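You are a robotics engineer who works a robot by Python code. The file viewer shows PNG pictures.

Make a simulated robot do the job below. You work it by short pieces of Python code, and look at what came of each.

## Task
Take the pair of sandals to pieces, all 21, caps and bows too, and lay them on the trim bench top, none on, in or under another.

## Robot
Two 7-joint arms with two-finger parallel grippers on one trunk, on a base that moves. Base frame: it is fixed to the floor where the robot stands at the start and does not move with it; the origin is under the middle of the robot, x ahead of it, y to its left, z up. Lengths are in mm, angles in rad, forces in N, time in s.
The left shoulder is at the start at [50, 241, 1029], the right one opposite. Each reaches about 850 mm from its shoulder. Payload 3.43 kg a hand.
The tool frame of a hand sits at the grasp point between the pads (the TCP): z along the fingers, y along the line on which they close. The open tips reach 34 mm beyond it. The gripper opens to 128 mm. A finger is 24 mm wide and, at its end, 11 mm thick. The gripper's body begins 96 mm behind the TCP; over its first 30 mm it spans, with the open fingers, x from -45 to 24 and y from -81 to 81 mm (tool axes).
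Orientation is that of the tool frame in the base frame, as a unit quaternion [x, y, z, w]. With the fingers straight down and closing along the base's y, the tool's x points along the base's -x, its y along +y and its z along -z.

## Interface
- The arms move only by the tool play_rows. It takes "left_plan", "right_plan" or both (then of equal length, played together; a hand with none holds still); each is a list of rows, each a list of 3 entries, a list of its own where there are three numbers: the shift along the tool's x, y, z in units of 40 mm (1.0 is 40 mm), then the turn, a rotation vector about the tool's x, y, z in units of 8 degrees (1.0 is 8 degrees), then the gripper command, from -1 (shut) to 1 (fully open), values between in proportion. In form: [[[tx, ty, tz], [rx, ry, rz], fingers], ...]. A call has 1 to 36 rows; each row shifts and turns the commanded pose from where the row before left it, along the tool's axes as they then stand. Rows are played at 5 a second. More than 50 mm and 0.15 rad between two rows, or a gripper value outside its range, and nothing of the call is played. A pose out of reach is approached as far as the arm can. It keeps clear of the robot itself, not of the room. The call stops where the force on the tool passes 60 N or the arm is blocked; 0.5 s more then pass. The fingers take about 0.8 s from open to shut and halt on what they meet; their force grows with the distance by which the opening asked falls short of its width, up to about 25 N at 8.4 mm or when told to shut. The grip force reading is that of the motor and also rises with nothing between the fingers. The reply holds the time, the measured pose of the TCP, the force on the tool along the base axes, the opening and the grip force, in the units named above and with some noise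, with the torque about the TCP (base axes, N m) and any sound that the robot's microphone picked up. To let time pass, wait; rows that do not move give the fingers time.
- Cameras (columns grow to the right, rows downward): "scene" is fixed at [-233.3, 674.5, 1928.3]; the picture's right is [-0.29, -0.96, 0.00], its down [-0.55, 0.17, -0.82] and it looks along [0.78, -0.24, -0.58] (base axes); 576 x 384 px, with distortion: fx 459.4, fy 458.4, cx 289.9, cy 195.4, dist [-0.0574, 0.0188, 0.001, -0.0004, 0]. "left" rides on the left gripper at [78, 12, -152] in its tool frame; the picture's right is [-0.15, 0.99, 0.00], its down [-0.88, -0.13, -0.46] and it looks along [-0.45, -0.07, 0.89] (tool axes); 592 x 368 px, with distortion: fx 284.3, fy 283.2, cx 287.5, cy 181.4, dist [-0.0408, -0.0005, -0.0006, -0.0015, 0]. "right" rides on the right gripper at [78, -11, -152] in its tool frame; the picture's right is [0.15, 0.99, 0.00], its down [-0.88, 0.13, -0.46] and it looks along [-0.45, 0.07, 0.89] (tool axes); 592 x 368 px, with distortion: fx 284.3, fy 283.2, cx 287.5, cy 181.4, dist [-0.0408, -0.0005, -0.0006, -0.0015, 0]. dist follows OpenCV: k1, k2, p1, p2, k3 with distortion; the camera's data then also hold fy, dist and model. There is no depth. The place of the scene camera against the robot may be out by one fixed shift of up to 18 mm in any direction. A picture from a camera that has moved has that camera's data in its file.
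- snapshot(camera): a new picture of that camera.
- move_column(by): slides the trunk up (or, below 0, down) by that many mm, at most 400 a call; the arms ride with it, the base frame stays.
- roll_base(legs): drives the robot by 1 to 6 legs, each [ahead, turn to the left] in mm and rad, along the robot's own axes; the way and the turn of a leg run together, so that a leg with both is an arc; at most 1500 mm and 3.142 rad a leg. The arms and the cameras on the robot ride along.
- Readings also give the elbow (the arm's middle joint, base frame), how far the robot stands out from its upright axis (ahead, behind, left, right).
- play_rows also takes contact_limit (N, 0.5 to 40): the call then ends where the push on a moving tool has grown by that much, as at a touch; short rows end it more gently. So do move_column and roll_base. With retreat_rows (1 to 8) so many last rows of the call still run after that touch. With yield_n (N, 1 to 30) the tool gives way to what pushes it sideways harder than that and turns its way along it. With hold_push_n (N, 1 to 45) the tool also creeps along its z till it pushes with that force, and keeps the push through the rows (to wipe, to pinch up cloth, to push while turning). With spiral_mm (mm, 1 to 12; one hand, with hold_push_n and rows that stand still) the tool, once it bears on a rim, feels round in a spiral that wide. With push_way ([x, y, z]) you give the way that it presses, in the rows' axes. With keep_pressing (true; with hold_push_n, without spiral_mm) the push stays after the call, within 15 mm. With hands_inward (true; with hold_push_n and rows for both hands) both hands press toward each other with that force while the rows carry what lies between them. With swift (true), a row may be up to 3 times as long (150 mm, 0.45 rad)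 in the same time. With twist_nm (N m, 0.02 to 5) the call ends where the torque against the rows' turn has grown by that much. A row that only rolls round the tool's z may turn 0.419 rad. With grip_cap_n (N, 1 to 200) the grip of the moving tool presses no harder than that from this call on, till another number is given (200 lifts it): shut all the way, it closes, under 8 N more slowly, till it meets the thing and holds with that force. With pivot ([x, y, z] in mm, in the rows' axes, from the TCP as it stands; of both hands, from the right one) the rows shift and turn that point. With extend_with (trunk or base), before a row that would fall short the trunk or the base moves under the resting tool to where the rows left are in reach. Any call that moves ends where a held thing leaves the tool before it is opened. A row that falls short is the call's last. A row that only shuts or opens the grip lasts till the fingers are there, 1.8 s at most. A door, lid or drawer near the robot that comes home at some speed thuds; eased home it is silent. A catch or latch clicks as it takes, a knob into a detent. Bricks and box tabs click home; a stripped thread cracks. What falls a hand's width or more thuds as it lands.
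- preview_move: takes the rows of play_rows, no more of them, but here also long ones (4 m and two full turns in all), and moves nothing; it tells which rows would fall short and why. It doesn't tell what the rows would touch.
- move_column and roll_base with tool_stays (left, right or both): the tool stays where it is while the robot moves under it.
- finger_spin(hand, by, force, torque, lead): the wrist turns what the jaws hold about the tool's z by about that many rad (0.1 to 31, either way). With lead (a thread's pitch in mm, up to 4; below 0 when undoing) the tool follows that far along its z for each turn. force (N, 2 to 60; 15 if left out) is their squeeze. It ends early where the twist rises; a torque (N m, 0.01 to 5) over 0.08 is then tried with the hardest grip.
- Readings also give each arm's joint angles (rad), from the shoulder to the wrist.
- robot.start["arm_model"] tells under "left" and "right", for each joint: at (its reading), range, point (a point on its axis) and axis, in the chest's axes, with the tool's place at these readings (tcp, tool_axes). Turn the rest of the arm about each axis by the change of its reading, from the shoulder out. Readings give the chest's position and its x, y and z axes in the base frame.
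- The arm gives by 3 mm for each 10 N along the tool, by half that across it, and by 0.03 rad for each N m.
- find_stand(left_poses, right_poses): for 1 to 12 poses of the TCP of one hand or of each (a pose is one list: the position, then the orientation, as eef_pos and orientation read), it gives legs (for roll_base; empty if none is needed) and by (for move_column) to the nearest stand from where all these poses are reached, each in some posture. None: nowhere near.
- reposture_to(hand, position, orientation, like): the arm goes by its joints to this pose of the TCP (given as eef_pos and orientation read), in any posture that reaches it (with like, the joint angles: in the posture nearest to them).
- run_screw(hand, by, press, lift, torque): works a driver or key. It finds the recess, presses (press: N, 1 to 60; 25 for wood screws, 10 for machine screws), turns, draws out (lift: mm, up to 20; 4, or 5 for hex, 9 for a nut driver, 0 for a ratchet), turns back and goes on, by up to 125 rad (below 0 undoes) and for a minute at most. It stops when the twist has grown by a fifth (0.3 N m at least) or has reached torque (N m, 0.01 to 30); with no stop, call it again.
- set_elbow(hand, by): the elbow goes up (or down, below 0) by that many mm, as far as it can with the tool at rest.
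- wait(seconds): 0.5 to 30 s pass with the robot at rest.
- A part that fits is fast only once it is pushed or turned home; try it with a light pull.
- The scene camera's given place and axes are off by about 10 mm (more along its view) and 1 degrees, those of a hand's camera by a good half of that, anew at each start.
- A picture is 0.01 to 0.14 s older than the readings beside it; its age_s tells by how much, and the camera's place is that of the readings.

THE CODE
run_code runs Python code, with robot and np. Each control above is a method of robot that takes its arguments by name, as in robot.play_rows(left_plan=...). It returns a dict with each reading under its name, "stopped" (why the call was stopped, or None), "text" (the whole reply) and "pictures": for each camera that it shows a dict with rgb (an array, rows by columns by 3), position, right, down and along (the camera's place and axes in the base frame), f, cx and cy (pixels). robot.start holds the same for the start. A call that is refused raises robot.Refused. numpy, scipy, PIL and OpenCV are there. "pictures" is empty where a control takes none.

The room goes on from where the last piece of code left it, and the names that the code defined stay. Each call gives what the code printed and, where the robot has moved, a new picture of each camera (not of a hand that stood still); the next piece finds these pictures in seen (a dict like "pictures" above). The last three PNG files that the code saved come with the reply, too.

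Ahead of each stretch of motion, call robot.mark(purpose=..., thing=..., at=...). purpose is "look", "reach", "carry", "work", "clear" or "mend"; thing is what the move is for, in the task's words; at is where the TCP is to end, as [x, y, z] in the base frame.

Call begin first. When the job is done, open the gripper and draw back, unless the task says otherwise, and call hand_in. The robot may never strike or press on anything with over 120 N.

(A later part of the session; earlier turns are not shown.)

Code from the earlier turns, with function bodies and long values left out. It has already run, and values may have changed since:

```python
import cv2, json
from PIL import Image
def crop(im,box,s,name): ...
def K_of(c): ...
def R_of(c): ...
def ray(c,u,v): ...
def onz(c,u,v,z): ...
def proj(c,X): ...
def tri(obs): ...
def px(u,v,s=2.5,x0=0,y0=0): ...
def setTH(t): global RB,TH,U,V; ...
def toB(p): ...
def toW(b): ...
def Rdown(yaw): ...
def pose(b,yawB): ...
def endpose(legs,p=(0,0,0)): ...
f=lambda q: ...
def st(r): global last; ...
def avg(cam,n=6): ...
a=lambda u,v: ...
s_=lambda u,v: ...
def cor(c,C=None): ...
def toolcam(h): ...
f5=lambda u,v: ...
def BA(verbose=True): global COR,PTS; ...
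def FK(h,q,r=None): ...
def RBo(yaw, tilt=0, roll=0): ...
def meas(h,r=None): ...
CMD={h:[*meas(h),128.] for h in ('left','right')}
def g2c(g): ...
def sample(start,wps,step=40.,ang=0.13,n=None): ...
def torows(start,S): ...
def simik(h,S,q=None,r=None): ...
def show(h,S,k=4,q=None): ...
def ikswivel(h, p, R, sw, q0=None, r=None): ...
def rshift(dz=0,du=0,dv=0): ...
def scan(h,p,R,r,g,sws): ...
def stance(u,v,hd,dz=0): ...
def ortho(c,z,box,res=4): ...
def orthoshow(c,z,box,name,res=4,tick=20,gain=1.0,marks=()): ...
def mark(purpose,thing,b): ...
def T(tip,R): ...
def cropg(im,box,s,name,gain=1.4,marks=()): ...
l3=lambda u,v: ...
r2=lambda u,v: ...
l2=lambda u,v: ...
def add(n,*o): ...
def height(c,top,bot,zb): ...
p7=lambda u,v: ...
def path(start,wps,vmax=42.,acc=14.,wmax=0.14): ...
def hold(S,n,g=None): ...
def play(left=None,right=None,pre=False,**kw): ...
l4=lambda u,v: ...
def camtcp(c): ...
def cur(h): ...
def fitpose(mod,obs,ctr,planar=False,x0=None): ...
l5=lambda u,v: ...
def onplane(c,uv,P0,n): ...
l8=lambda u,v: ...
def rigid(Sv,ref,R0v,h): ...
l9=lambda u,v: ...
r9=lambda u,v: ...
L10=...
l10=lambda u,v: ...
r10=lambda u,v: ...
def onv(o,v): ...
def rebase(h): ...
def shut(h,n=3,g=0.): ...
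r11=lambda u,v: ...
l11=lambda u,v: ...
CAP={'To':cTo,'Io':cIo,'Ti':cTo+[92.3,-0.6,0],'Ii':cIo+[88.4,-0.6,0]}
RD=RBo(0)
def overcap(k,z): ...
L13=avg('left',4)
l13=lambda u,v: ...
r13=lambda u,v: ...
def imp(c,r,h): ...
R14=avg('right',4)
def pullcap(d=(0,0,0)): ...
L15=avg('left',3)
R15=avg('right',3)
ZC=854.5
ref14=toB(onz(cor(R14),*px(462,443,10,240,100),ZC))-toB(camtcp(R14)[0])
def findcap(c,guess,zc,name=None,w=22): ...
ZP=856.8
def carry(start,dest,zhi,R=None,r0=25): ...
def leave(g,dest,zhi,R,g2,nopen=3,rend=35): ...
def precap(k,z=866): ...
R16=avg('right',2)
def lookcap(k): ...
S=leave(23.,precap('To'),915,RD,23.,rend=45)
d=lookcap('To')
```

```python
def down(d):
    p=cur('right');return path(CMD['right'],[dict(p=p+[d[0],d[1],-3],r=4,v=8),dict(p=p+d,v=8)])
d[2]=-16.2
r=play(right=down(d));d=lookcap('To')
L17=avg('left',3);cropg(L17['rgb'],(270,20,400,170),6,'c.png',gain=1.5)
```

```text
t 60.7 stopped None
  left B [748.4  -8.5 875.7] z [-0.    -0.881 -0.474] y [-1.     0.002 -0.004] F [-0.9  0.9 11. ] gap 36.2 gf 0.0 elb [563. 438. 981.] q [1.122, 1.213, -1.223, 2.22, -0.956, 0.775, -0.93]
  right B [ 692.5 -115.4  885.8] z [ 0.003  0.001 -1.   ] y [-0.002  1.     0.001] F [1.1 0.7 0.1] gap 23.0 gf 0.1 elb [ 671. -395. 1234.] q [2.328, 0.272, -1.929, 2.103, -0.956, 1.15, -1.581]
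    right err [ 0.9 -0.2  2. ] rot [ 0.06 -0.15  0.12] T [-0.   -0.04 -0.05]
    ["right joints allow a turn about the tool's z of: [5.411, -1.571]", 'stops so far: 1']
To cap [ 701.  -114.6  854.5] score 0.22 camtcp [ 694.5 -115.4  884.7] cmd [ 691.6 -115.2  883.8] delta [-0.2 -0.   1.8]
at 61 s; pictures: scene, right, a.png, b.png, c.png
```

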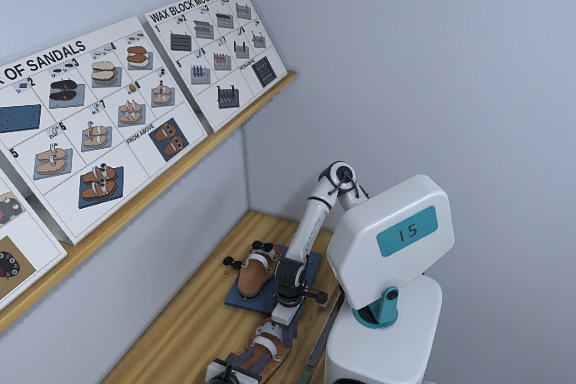

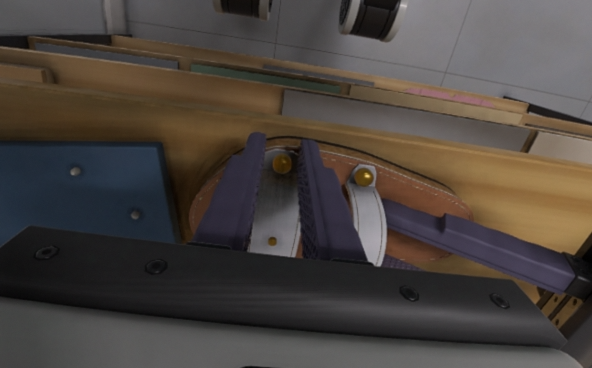

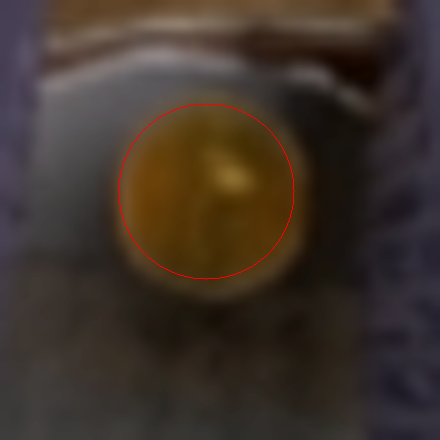

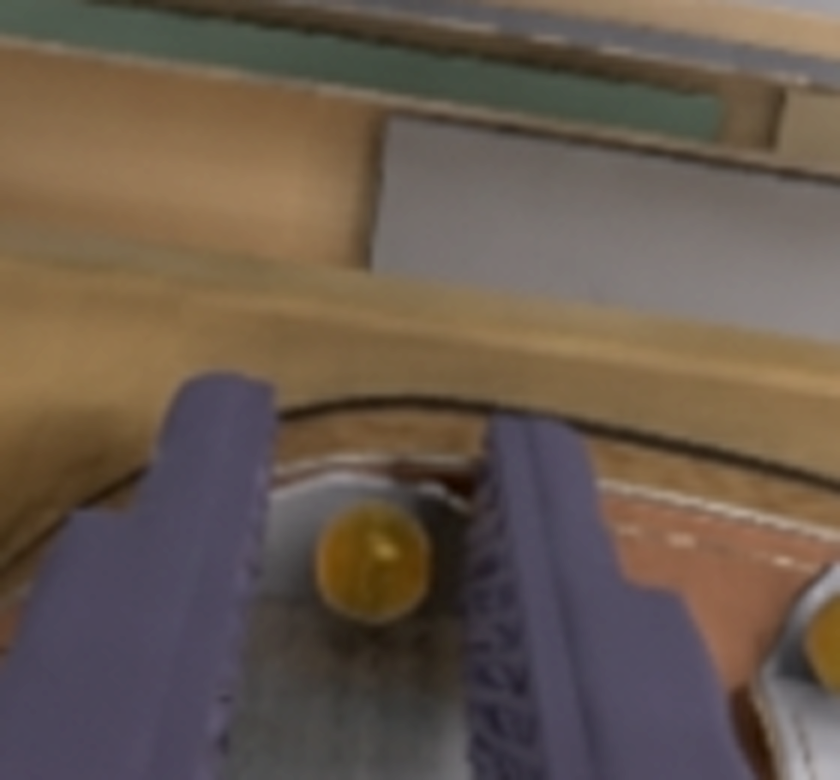

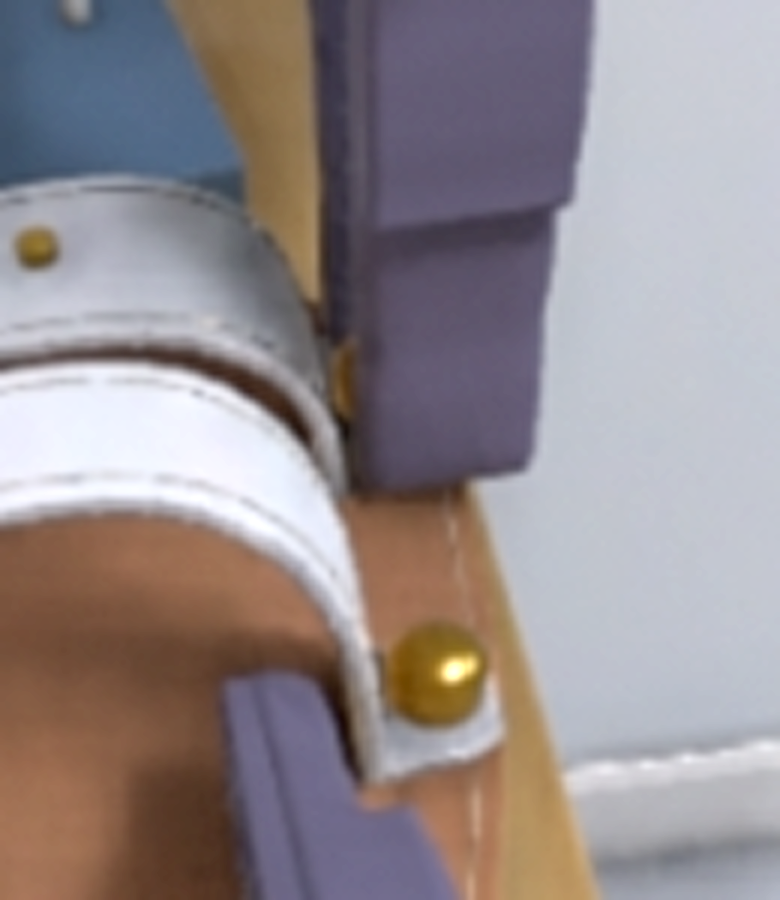

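```python
def capmove(dest,zhi,Rd,d=None,r0=15,thing='cap'):
    p=cur('right');R=CMD['right'][1];S=[]
    if d is not None: S=down(d);p=toB(S[-1][0])
    S+=[(toW(p),R,0.)]*3
    st_=S[-1]
    mark('work',thing,p+[0,0,8])
    A=path(st_,[dict(p=p+[0,0,6.5],v=3.5),dict(p=[p[0],p[1],zhi+34],r=r0,v=25),dict(p=[dest[0],dest[1],zhi+34],R=Rd,r=55),dict(p=[dest[0],dest[1],dest[2]+9],v=30),dict(p=dest,v=7)])
    r=play(right=S+A[:4])
    if r['stopped'] or r['right_finger_gap']<9: return r
    mark('carry',thing,dest)
    A=path(CMD['right'],[dict(p=[p[0],p[1],zhi+34],r=r0,v=25),dict(p=[dest[0],dest[1],zhi+34],R=Rd,r=55),dict(p=[dest[0],dest[1],dest[2]+9],v=30),dict(p=dest,v=7)])
    return play(right=A)
def gocap(k,zhi):
    mark('reach','cap',precap(k))
    r=play(right=leave(23.,precap(k),zhi,RD,23.,rend=40));return lookcap(k)
def precap(k,z=866): return np.array([CAP[k][0]+(4 if k[1]=='i' else -11.5),CAP[k][1]-1,z+33])
ZP=856.5
r=capmove([985,-298,ZP],903,RBo(-4))
if r['stopped'] is None and r['right_finger_gap']>9:
    cropg(avg('right',1)['rgb'],(200,70,370,220),4,'c.png',gain=1.3)
    d=gocap('Ii',905)
```

```text
t 63.0 stopped None
  left B [748.4  -8.5 875.7] z [-0.    -0.881 -0.474] y [-1.     0.002 -0.004] F [-0.6 -1.2 11.3] gap 36.1 gf 0.1 elb [563. 438. 981.] q [1.121, 1.213, -1.225, 2.22, -0.956, 0.773, -0.934]
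  right B [ 691.9 -117.2  924.5] z [ 0.003  0.001 -1.   ] y [-0.     1.     0.001] F [0.3 0.5 0.2] gap 12.1 gf 24.7 elb [ 660. -405. 1244.] q [2.379, 0.307, -1.869, 2.061, -0.871, 1.244, -1.628]
    right err [ 0.2 -1.9 -0.7] rot [ 0.06 -0.15  0.01] T [0.02 0.01 0.02]
    ["right joints allow a turn about the tool's z of: [5.236, -1.571]", 'heard: pop', 'stops so far: 1']
t 66.1 stopped None
  left B [748.4  -8.4 875.7] z [-0.    -0.881 -0.474] y [-1.     0.002 -0.004] F [-0.1 -0.8 10.8] gap 36.1 gf 0.0 elb [564. 437. 983.] q [1.119, 1.213, -1.225, 2.22, -0.958, 0.773, -0.934]
  right B [ 984.2 -298.   856.6] z [-0.     0.004 -1.   ] y [0.074 0.997 0.004] F [ 0.  -0.6  0. ] gap 12.1 gf 25.2 elb [ 721. -442. 1126.] q [1.939, 0.422, -2.079, 1.096, -1.107, 1.429, -2.513]
    right err [-0.8 -0.   0.1] rot [ 0.26  0.   -0.24] T [ 0.03 -0.   -0.02]
    ["right joints allow a turn about the tool's z of: [5.585, -0.524]", 'stops so far: 1']
t 70.2 stopped None
  left B [748.4  -8.5 875.7] z [-0.    -0.881 -0.474] y [-1.     0.002 -0.004] F [-0.2 -0.3 10.7] gap 36.1 gf 0.0 elb [564. 438. 981.] q [1.122, 1.213, -1.223, 2.22, -0.956, 0.775, -0.93]
  right B [796.6 -53.3 901.4] z [ 0.003  0.007 -1.   ] y [0.006 1.    0.007] F [-0.3  0.9 -0.6] gap 23.2 gf 0.0 elb [ 704. -334. 1204.] q [2.194, 0.073, -1.943, 1.59, -0.932, 1.295, -1.829]
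    right err [-1.7  0.8  2.4] rot [ 0.42 -0.19 -0.35] T [-0.   -0.01 -0.02]
    ["right joints allow a turn about the tool's z of: [3.316, -1.222]", 'stops so far: 1']
Ii cap [793.1 -53.4 854.5] score 0.23 camtcp [799.2 -52.9 901.1] cmd [798.3 -54.2 899. ] delta [  0.7  -1.3 -14.6]
at 70 s; pictures: scene, right, c.png, a.png, b.png
```

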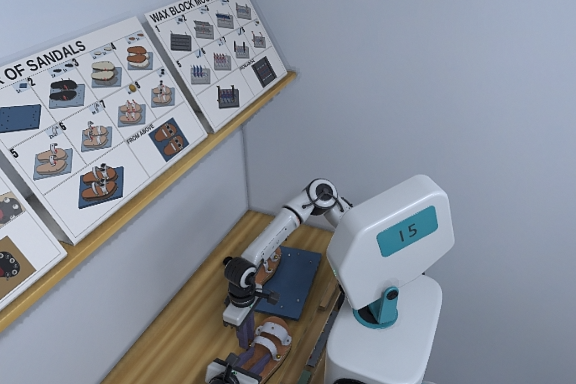

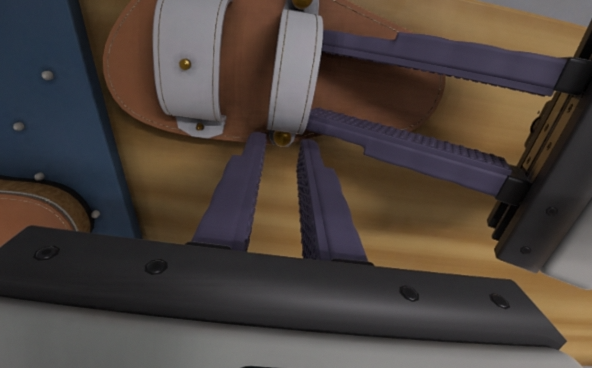

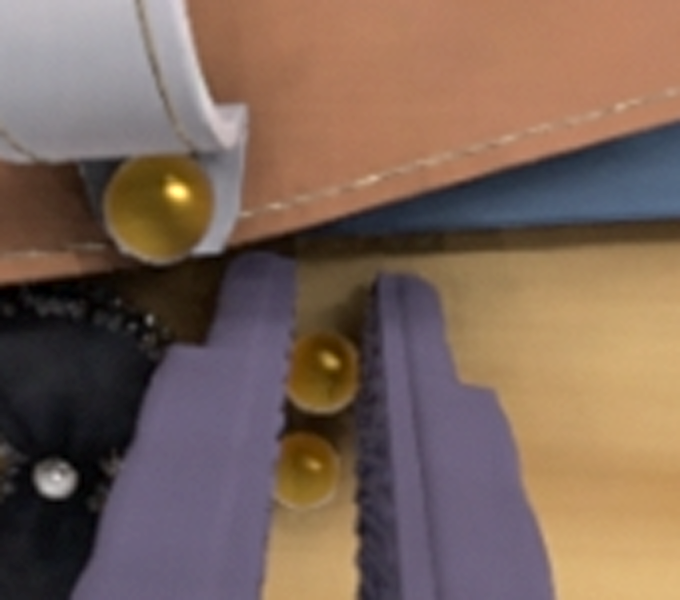

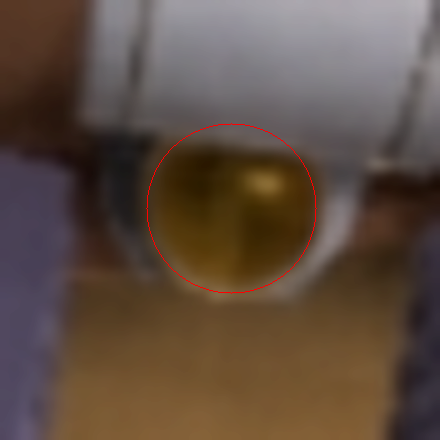

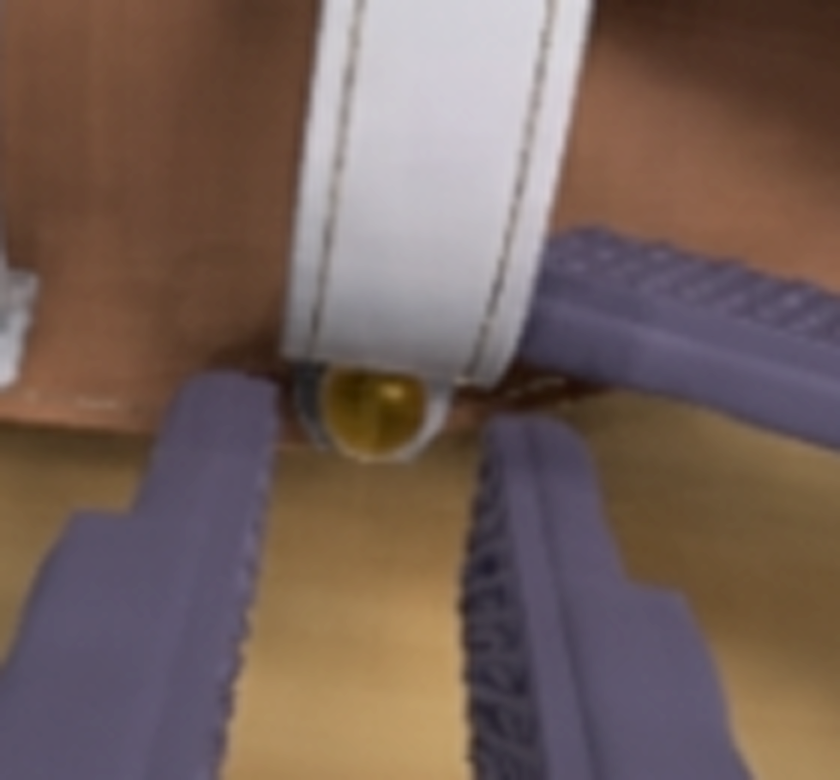

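```python
d=np.array([-0.4,-1.3,-15.2])
r=capmove([1021,-267,ZP],893,RBo(-4),d=d)
if r['stopped'] is None and r['right_finger_gap']>9:
    cropg(avg('right',1)['rgb'],(200,70,370,220),4,'c.png',gain=1.3)
    mark('reach','cap',precap('Io'))
    S=shut('right',3,23.);p=cur('right');e=precap('Io')
    S+=path(S[-1],[dict(p=p+[0,0,18],v=20),dict(p=[p[0],p[1],925+34],r=45),dict(p=[e[0],e[1],925+34],R=RD,r=28),dict(p=e,v=25)])
    print([np.round(toB(s[0])-[0,0,34]).tolist() for s in S])
    r=play(right=S);d=lookcap('Io')
```

```text
t 73.3 stopped None
  left B [748.3  -8.4 875.7] z [-0.    -0.881 -0.474] y [-1.     0.002 -0.004] F [0.4 0.6 9.8] gap 36.1 gf 0.1 elb [567. 436. 981.] q [1.122, 1.213, -1.223, 2.22, -0.956, 0.775, -0.93]
  right B [799.  -59.4 922.6] z [ 0.002  0.004 -1.   ] y [-0.     1.     0.004] F [-0.8  0.3  0.2] gap 0.0 gf 19.1 elb [ 705. -336. 1208.] q [2.208, 0.096, -1.908, 1.564, -0.92, 1.358, -1.857]
    right err [-1.2 -1.9  0.2] rot [ 0.21 -0.09  0.01] T [ 0.01 -0.   -0.01]
    ["right joints allow a turn about the tool's z of: [3.491, -1.222]", 'stops so far: 1']
at 73 s; pictures: scene, right
```

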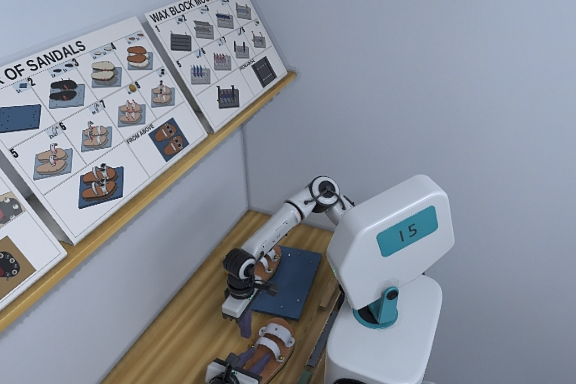

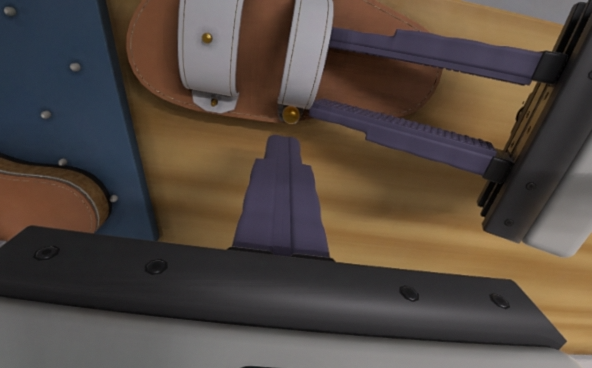

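```python
c=avg('right',4);X,s=findcap(c,CAP['Ii'],ZC,'a.png');t=toB(camtcp(c)[0]);print(X,t,cur('right'))
L18=avg('left',4);cropg(L18['rgb'],(190,90,280,180),10,'b.png',gain=1.6)
print([np.round(toB(onz(cor(c),u,v,ZC)),1) for u,v in [(291.3,114.6)]])
cropg(c['rgb'],(190,80,340,150),8,'c.png',gain=1.4)
```

```text
[785.29001454 -55.25354814 854.5       ] [803.33355937 -59.532811   923.79568279] [800.13584523 -57.52754947 922.43377572]
[array([785.7, -54.5, 854.5])]
at 73 s; pictures: a.png, b.png, c.png
```

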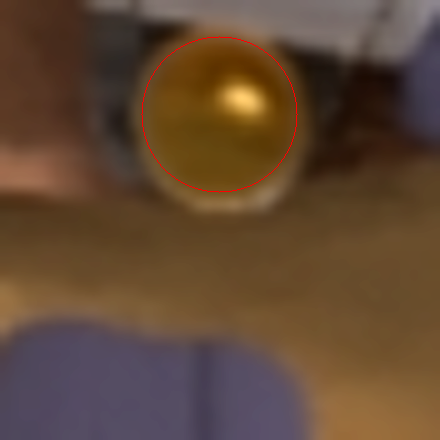

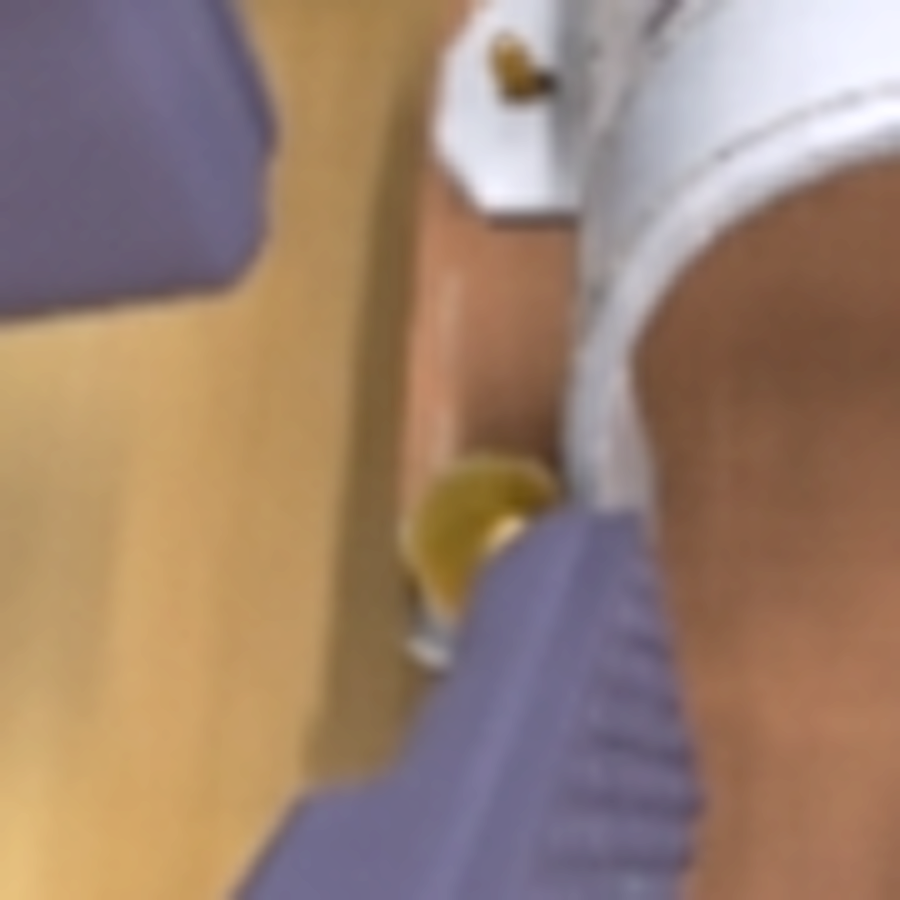

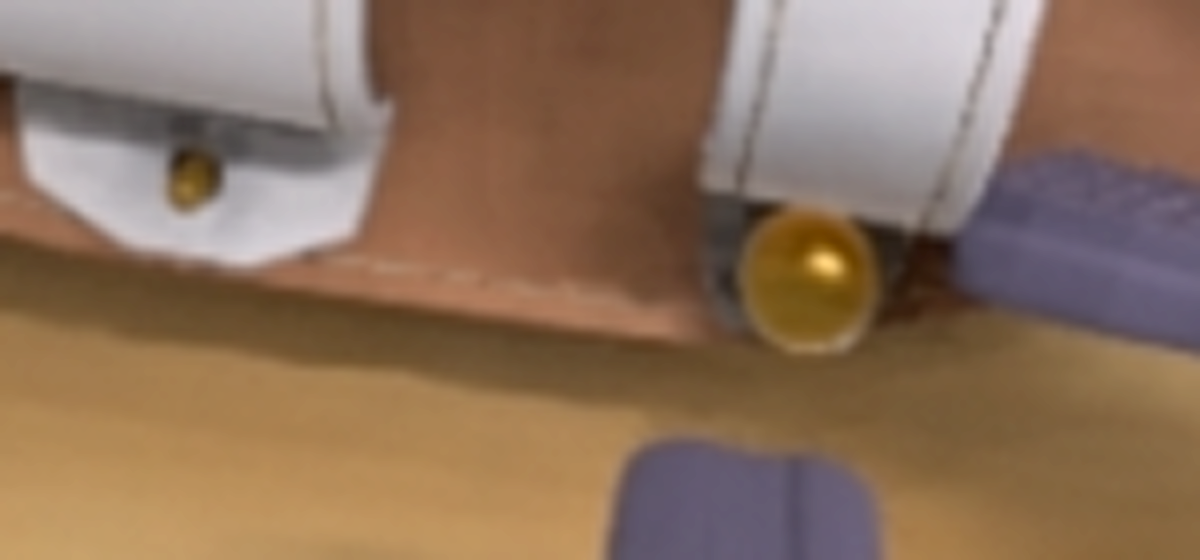

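```python
for nm,cap,leg in (('toe',r10(593,134),r10(585,183)),('instep',r10(944,206),r10(935,256)),('toe11',r11(600,76),r11(595,141)),('ins11',r11(1078,170),r11(1068,233))):
    print(nm,np.round(toB(onz(*leg,849.5))-toB(onz(*cap,855)),1))
# leg outer face from the left camera (rear edge plane)
for uv in [(1000,835),(1000,790),(992,740),(980,690),(960,620)]: print('outer leg',np.round(onv(l13(*uv),-42.5),1))
for uv in [(358,830),(352,790),(350,740),(353,690),(362,640)]: print('inner leg',np.round(onv(l13(*uv),-43.5),1))
print(np.round(toB(onz(*l13(1054,732),854.5)),1),np.round(toB(onz(*l13(312,830),854.5)),1))
cropg(L13['rgb'],(210,90,370,170),9,'a.png',gain=1.4);cropg(L10['rgb'],(210,90,370,170),9,'b.png',gain=1.4)
```

```text
toe [ 8.3  0.  -5.5]
instep [ 8.8  2.1 -5.5]
toe11 [ 8.3  0.7 -5.5]
ins11 [ 8.4  2.5 -5.5]
outer leg [711.6 -42.5 849.9]
outer leg [711.7 -42.5 857.7]
outer leg [712.6 -42.5 866.1]
outer leg [713.8 -42.5 873.9]
outer leg [715.8 -42.5 884.2]
inner leg [782.7 -43.5 864.8]
inner leg [781.5 -43.5 871.3]
inner leg [779.6 -43.5 878.8]
inner leg [777.2 -43.5 885.7]
inner leg [774.5 -43.5 892.1]
[703.7 -52.9 854.5] [791.6 -53.9 854.5]
at 73 s; pictures: a.png, b.png
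```

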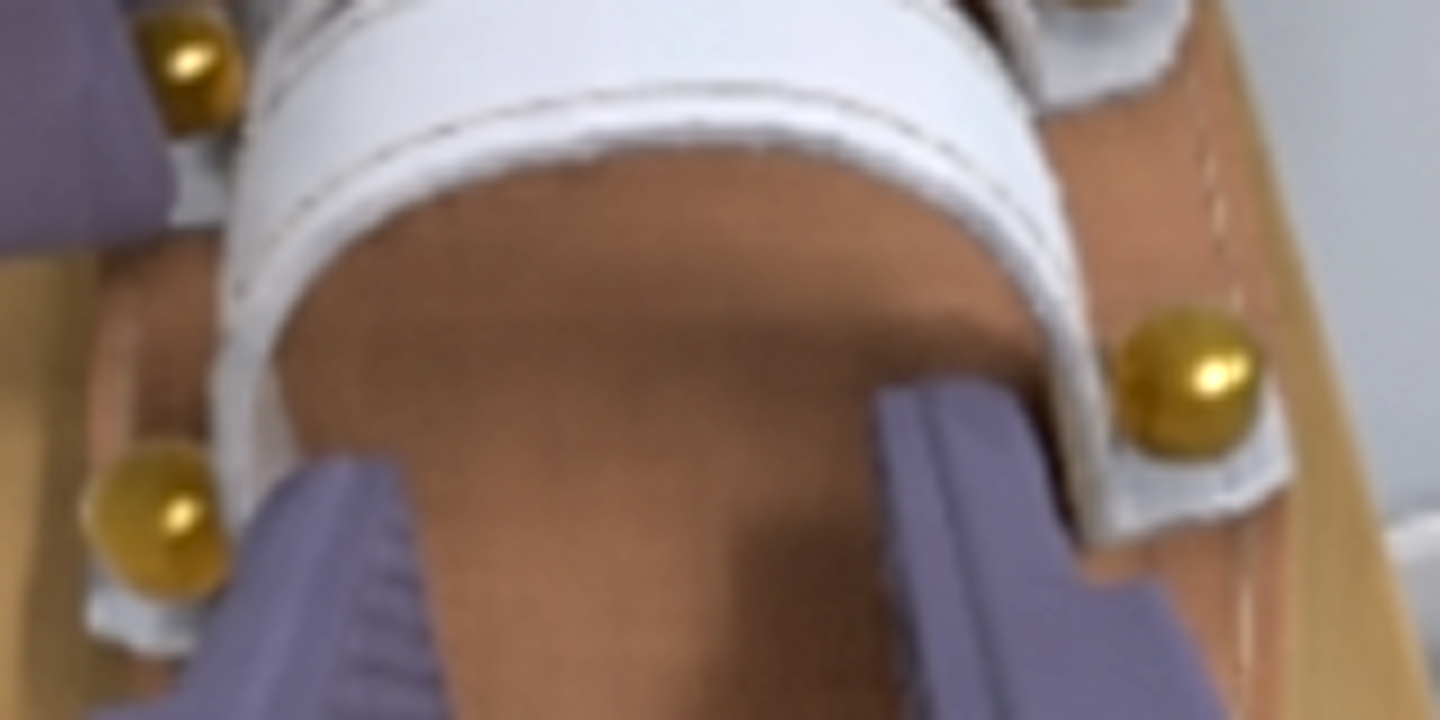

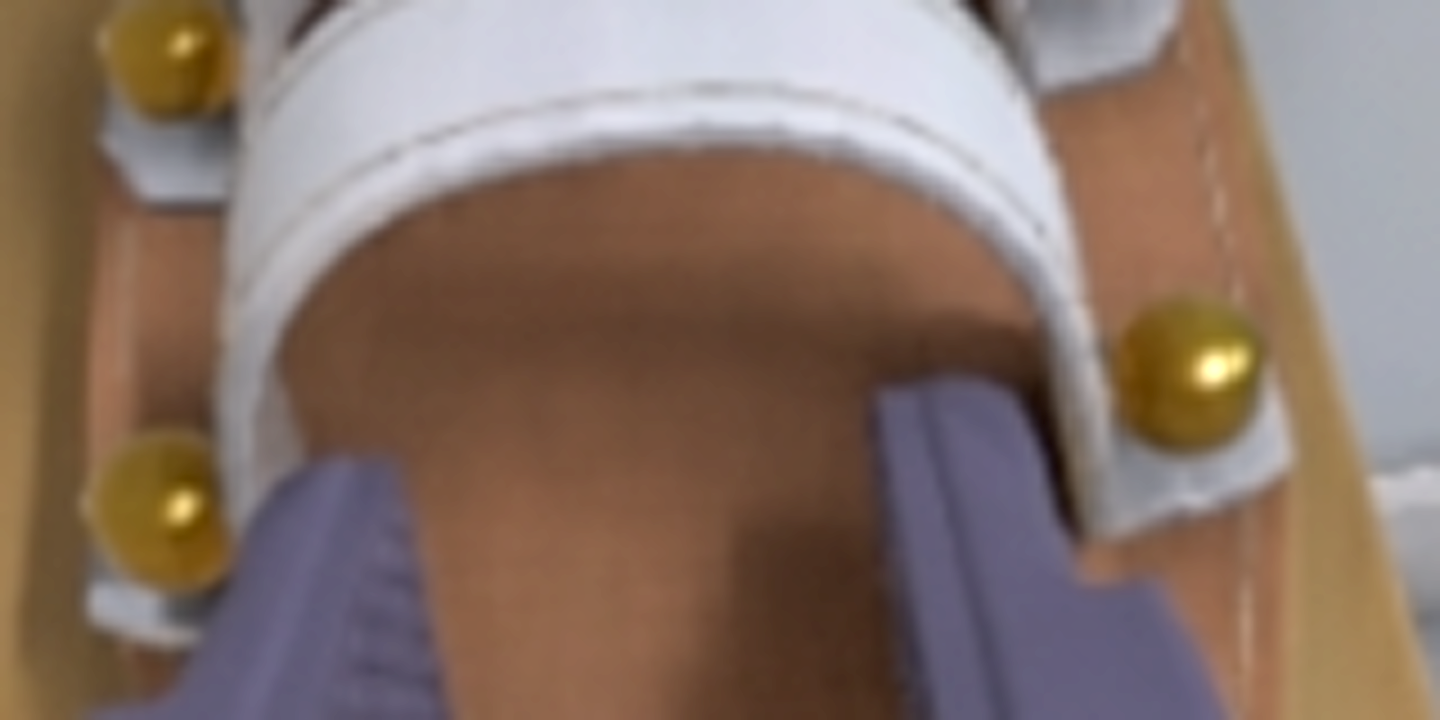

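```python
CAP['Ii']=np.array([785.3,-55,854.5]);CAP['Io']=CAP['Ii']+[-88.4,0.8,0]
p=cur('right');e=np.array([p[0]-11.2,p[1]+3.5,899.5])
mark('mend','cap',e-[0,0,14])
S=shut('right',2,19.);S+=path(S[-1],[dict(p=[e[0],e[1],915],r=8,v=10),dict(p=e,v=10)])
r=play(right=S,left=[(CMD['left'][0],CMD['left'][1],26.)])
d=lookcap('Ii')
```

```text
t 75.3 stopped None
  left B [748.4  -9.  875.7] z [-0.001 -0.881 -0.472] y [-1.     0.002 -0.002] F [0.  0.4 8.1] gap 26.2 gf 0.1 elb [567. 436. 981.] q [1.119, 1.211, -1.225, 2.22, -0.956, 0.771, -0.932]
  right B [790.1 -55.2 901.1] z [ 0.002  0.004 -1.   ] y [-0.     1.     0.004] F [-0.4  0.9 -0.7] gap 19.1 gf 0.1 elb [ 705. -334. 1205.] q [2.196, 0.082, -1.936, 1.621, -0.939, 1.29, -1.812]
    left err [-0.4 -1.5  2.3] rot [-0.72  0.02  0.22] T [-0.18 -0.    0.01]
    right err [ 1.1 -1.1  1.6] rot [ 0.21 -0.09  0.01] T [0.03 0.03 0.  ]
    ["left joints allow a turn about the tool's z of: [2.269, -4.712]", "right joints allow a turn about the tool's z of: [3.316, -1.222]", 'stops so far: 1']
Ii cap [784.4 -55.  854.5] score 0.21 camtcp [792.4 -55.2 899.8] cmd [788.9 -54.  899.5] delta [ -1.1  -0.5 -13.3]
at 75 s; pictures: scene, right, left, a.png, b.png
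```

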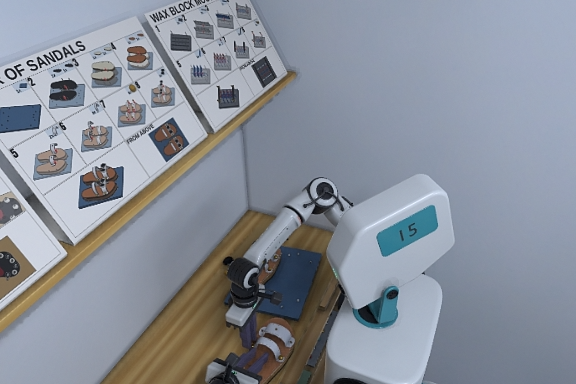

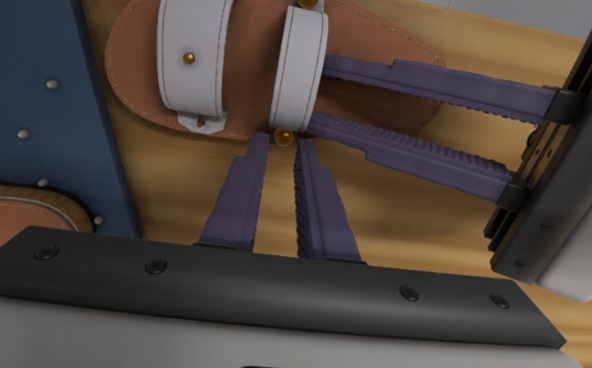

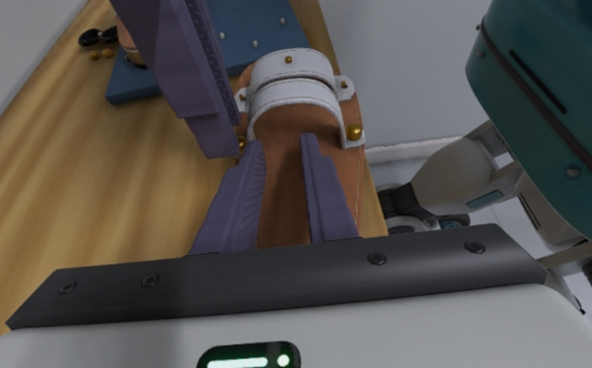

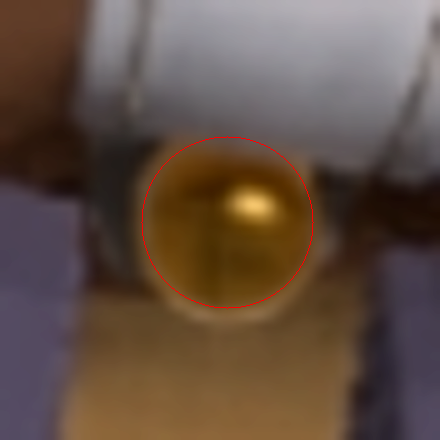

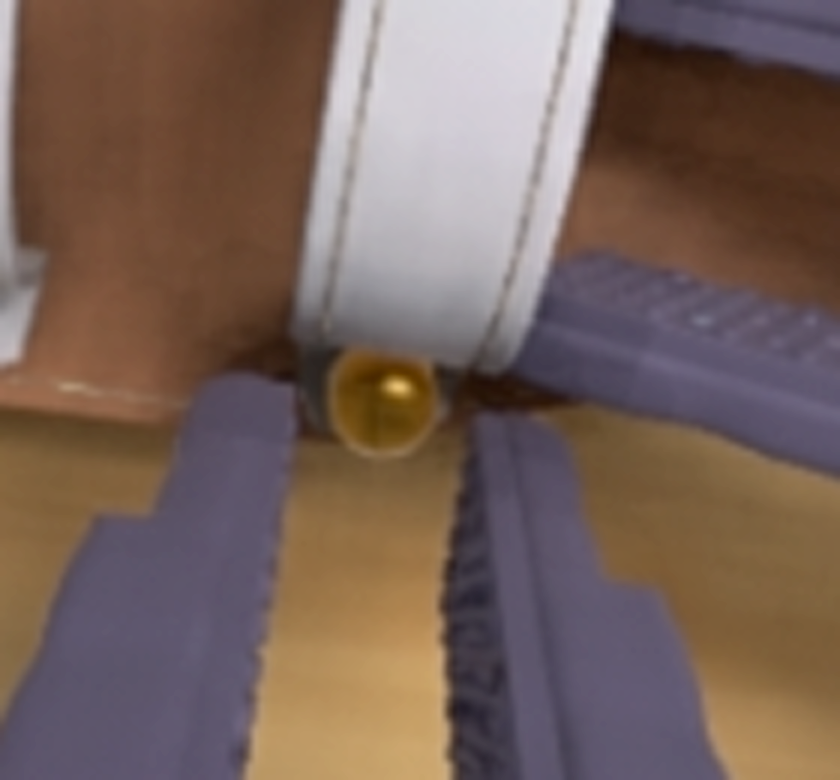

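```python
d=np.array([-1.3,-0.5,885.7-cur('right')[2]])
S=down(d);r=play(right=S+hold(S,1),left=[(CMD['left'][0]-[0,0,0.8],CMD['left'][1],26.)])
d=lookcap('Ii');L19=avg('left',3);cropg(L19['rgb'],(180,100,290,190),9,'c.png',gain=1.6)
```

```text
t 76.0 stopped None
  left B [748.9  -8.4 875.6] z [-0.004 -0.884 -0.468] y [-1.     0.006 -0.002] F [-0.5 -0.9 10.3] gap 26.3 gf 0.0 elb [567. 436. 981.] q [1.115, 1.213, -1.223, 2.217, -0.951, 0.773, -0.941]
  right B [789.3 -56.7 887.2] z [ 0.002  0.004 -1.   ] y [-0.     1.     0.004] F [ 1.3  0.3 -0.8] gap 19.1 gf 0.0 elb [ 708. -334. 1200.] q [2.176, 0.079, -1.95, 1.639, -0.96, 1.262, -1.798]
    left err [ 0.2 -0.9  3. ] rot [-1.01  0.06  0.02] T [-0.29  0.02  0.02]
    right err [ 1.6 -2.1  1.5] rot [ 0.21 -0.09  0.01] T [ 0.01 -0.   -0.01]
    ["left joints allow a turn about the tool's z of: [2.094, -4.712]", "right joints allow a turn about the tool's z of: [3.316, -1.396]", 'stops so far: 1']
Ii cap [784.  -55.2 854.5] score 0.18 camtcp [790.5 -55.5 886.5] cmd [787.6 -54.5 885.7] delta [ 0.3 -0.5 -0. ]
at 76 s; pictures: scene, right, a.png, b.png, c.png
```

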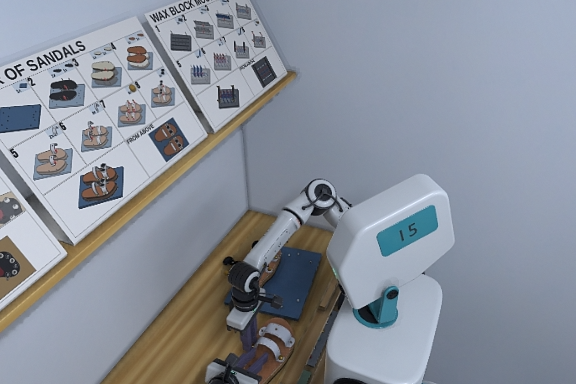

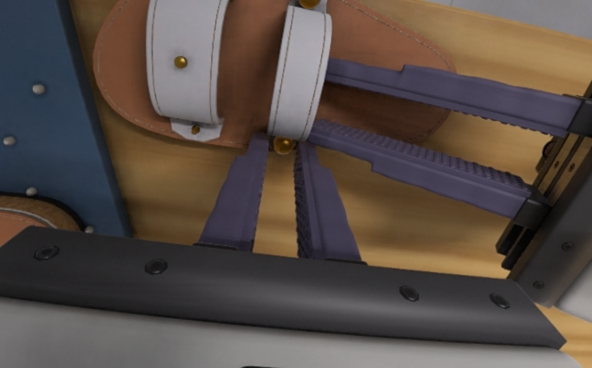

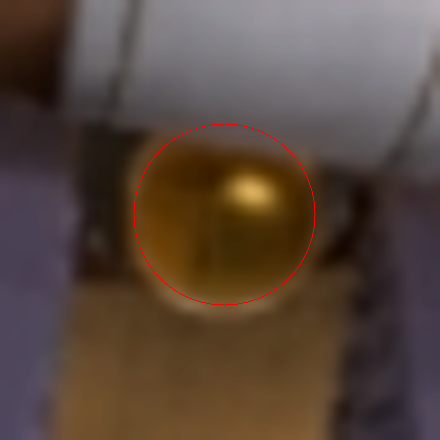

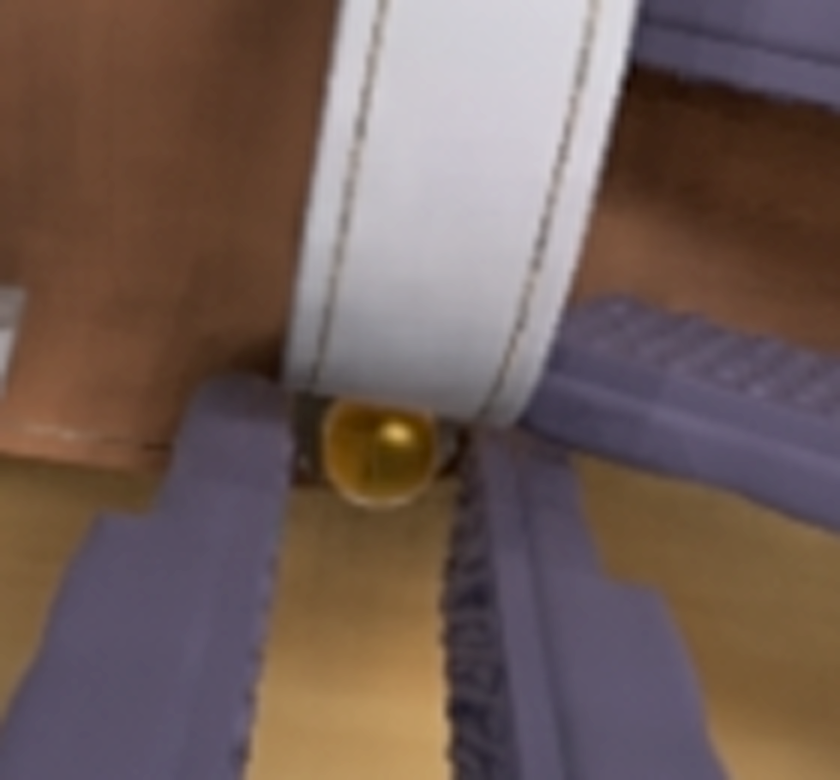

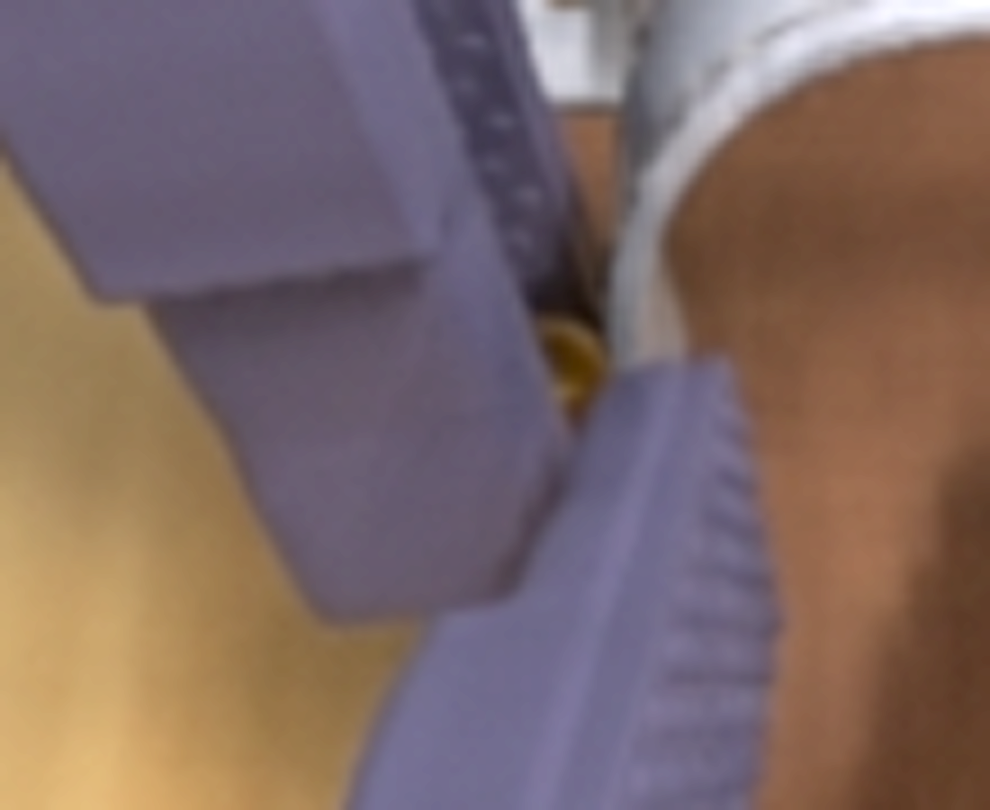

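```python
def capmove(dest,zhi,Rd,r0=15,thing='cap'):
    p=cur('right');mark('work',thing,p+[0,0,16])
    r=play(right=shut('right',3))
    if not 10.5<r['right_finger_gap']<14.5: return False
    r=play(right=path(CMD['right'],[dict(p=p+[0,0,6],v=3.5),dict(p=p+[0,0,16],v=12)]))
    if r['stopped'] or r['right_finger_gap']<9: return False
    mark('carry',thing,dest)
    r=play(right=path(CMD['right'],[dict(p=[p[0],p[1],zhi+34],r=r0,v=25),dict(p=[dest[0],dest[1],zhi+34],R=Rd,r=55),dict(p=[dest[0],dest[1],dest[2]+9],v=30),dict(p=dest,v=7)]))
    return r['stopped'] is None and r['right_finger_gap']>9
def gocap(k,zhi,rend=30):
    e=precap(k);mark('reach','cap',e-[0,0,13]);S=shut('right',2,22.);p=cur('right')
    S+=path(S[-1],[dict(p=p+[0,0,18],v=14),dict(p=[p[0],p[1],zhi+34],r=45),dict(p=[e[0],e[1],zhi+34],R=RD,g=19,r=rend),dict(p=e,v=25)])
    r=play(right=S);return lookcap(k)
def precap(k,z=866): return np.array([CAP[k][0]+(4 if k[1]=='i' else -11),CAP[k][1],z+33])
if capmove([1021,-267,ZP+0.3],893,RBo(-4)):
    cropg(avg('right',1)['rgb'],(200,70,370,220),4,'c.png',gain=1.3)
    d=gocap('Io',925)
```

```text
t 77.2 stopped None
  left B [749.3  -8.7 875.7] z [-0.004 -0.884 -0.468] y [-1.     0.006 -0.002] F [-0.4 -0.2 10.9] gap 26.2 gf 0.1 elb [564. 435. 980.] q [1.115, 1.213, -1.223, 2.217, -0.951, 0.773, -0.941]
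  right B [788.9 -56.6 887.5] z [ 0.002  0.004 -1.   ] y [-0.     1.     0.004] F [ 0.5  0.5 -0.4] gap 12.0 gf 25.2 elb [ 708. -335. 1200.] q [2.178, 0.079, -1.948, 1.641, -0.96, 1.262, -1.796]
    right err [ 1.3 -2.   1.8] rot [ 0.21 -0.09  0.01] T [-0.01  0.01  0.  ]
    ["right joints allow a turn about the tool's z of: [3.316, -1.396]", 'stops so far: 1']
t 78.8 stopped None
  left B [749.2  -8.7 875.9] z [-0.001 -0.88  -0.475] y [-1.     0.003 -0.004] F [ 0.7  0.3 10. ] gap 26.2 gf 0.0 elb [566. 436. 985.] q [1.121, 1.213, -1.225, 2.22, -0.96, 0.775, -0.929]
  right B [789.6 -54.9 901.5] z [ 0.003  0.003 -1.   ] y [-0.     1.     0.003] F [0.7 0.5 0.6] gap 12.0 gf 24.7 elb [ 706. -339. 1205.] q [2.194, 0.086, -1.927, 1.623, -0.944, 1.297, -1.806]
    right err [ 2.  -0.4 -0.2] rot [ 0.16 -0.2   0.01] T [-0.01  0.    0.  ]
    ["right joints allow a turn about the tool's z of: [3.316, -1.222]", 'heard: pop', 'stops so far: 1']
t 82.1 stopped None
  left B [749.1  -8.6 875.9] z [-0.001 -0.88  -0.475] y [-1.     0.003 -0.004] F [ 0.9 -0.9  9.9] gap 26.2 gf 0.1 elb [566. 436. 985.] q [1.121, 1.213, -1.225, 2.22, -0.962, 0.773, -0.93]
  right B [1019.5 -266.3  855.4] z [ 0.005 -0.003 -1.   ] y [ 0.071  0.997 -0.002] F [ 1.1 -0.9  0.2] gap 12.0 gf 25.1 elb [ 744. -387. 1109.] q [1.859, 0.236, -2.072, 0.789, -1.07, 1.475, -2.611]
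    right err [-1.5  0.7 -1.4] rot [-0.15 -0.31 -0.09] T [0.01 0.02 0.01]
    ["right joints allow a turn about the tool's z of: [5.76, -0.349]", 'stops so far: 1']
t 86.5 stopped None
  left B [749.1  -8.7 875.9] z [-0.001 -0.88  -0.475] y [-1.     0.003 -0.004] F [-0.   0.6  9.8] gap 26.2 gf 0.0 elb [566. 436. 985.] q [1.121, 1.213, -1.225, 2.22, -0.96, 0.775, -0.929]
  right B [687.5 -57.1 898.8] z [-0.     0.004 -1.   ] y [0.004 1.    0.004] F [-0.8 -0.3 -0.2] gap 19.2 gf 0.1 elb [ 678. -337. 1242.] q [2.347, 0.089, -1.881, 1.946, -0.867, 1.15, -1.562]
    right err [ 1.6 -2.9 -0.2] rot [ 0.26  0.01 -0.24] T [ 0.02  0.01 -0.02]
    ["right joints allow a turn about the tool's z of: [5.236, -1.571]", 'stops so far: 1']
Io cap [697.3 -53.7 854.5] score 0.28 camtcp [690.3 -56.7 899.4] cmd [685.9 -54.2 899. ] delta [  0.5   2.3 -12.9]
at 87 s; pictures: scene, right, c.png, a.png, b.png
```

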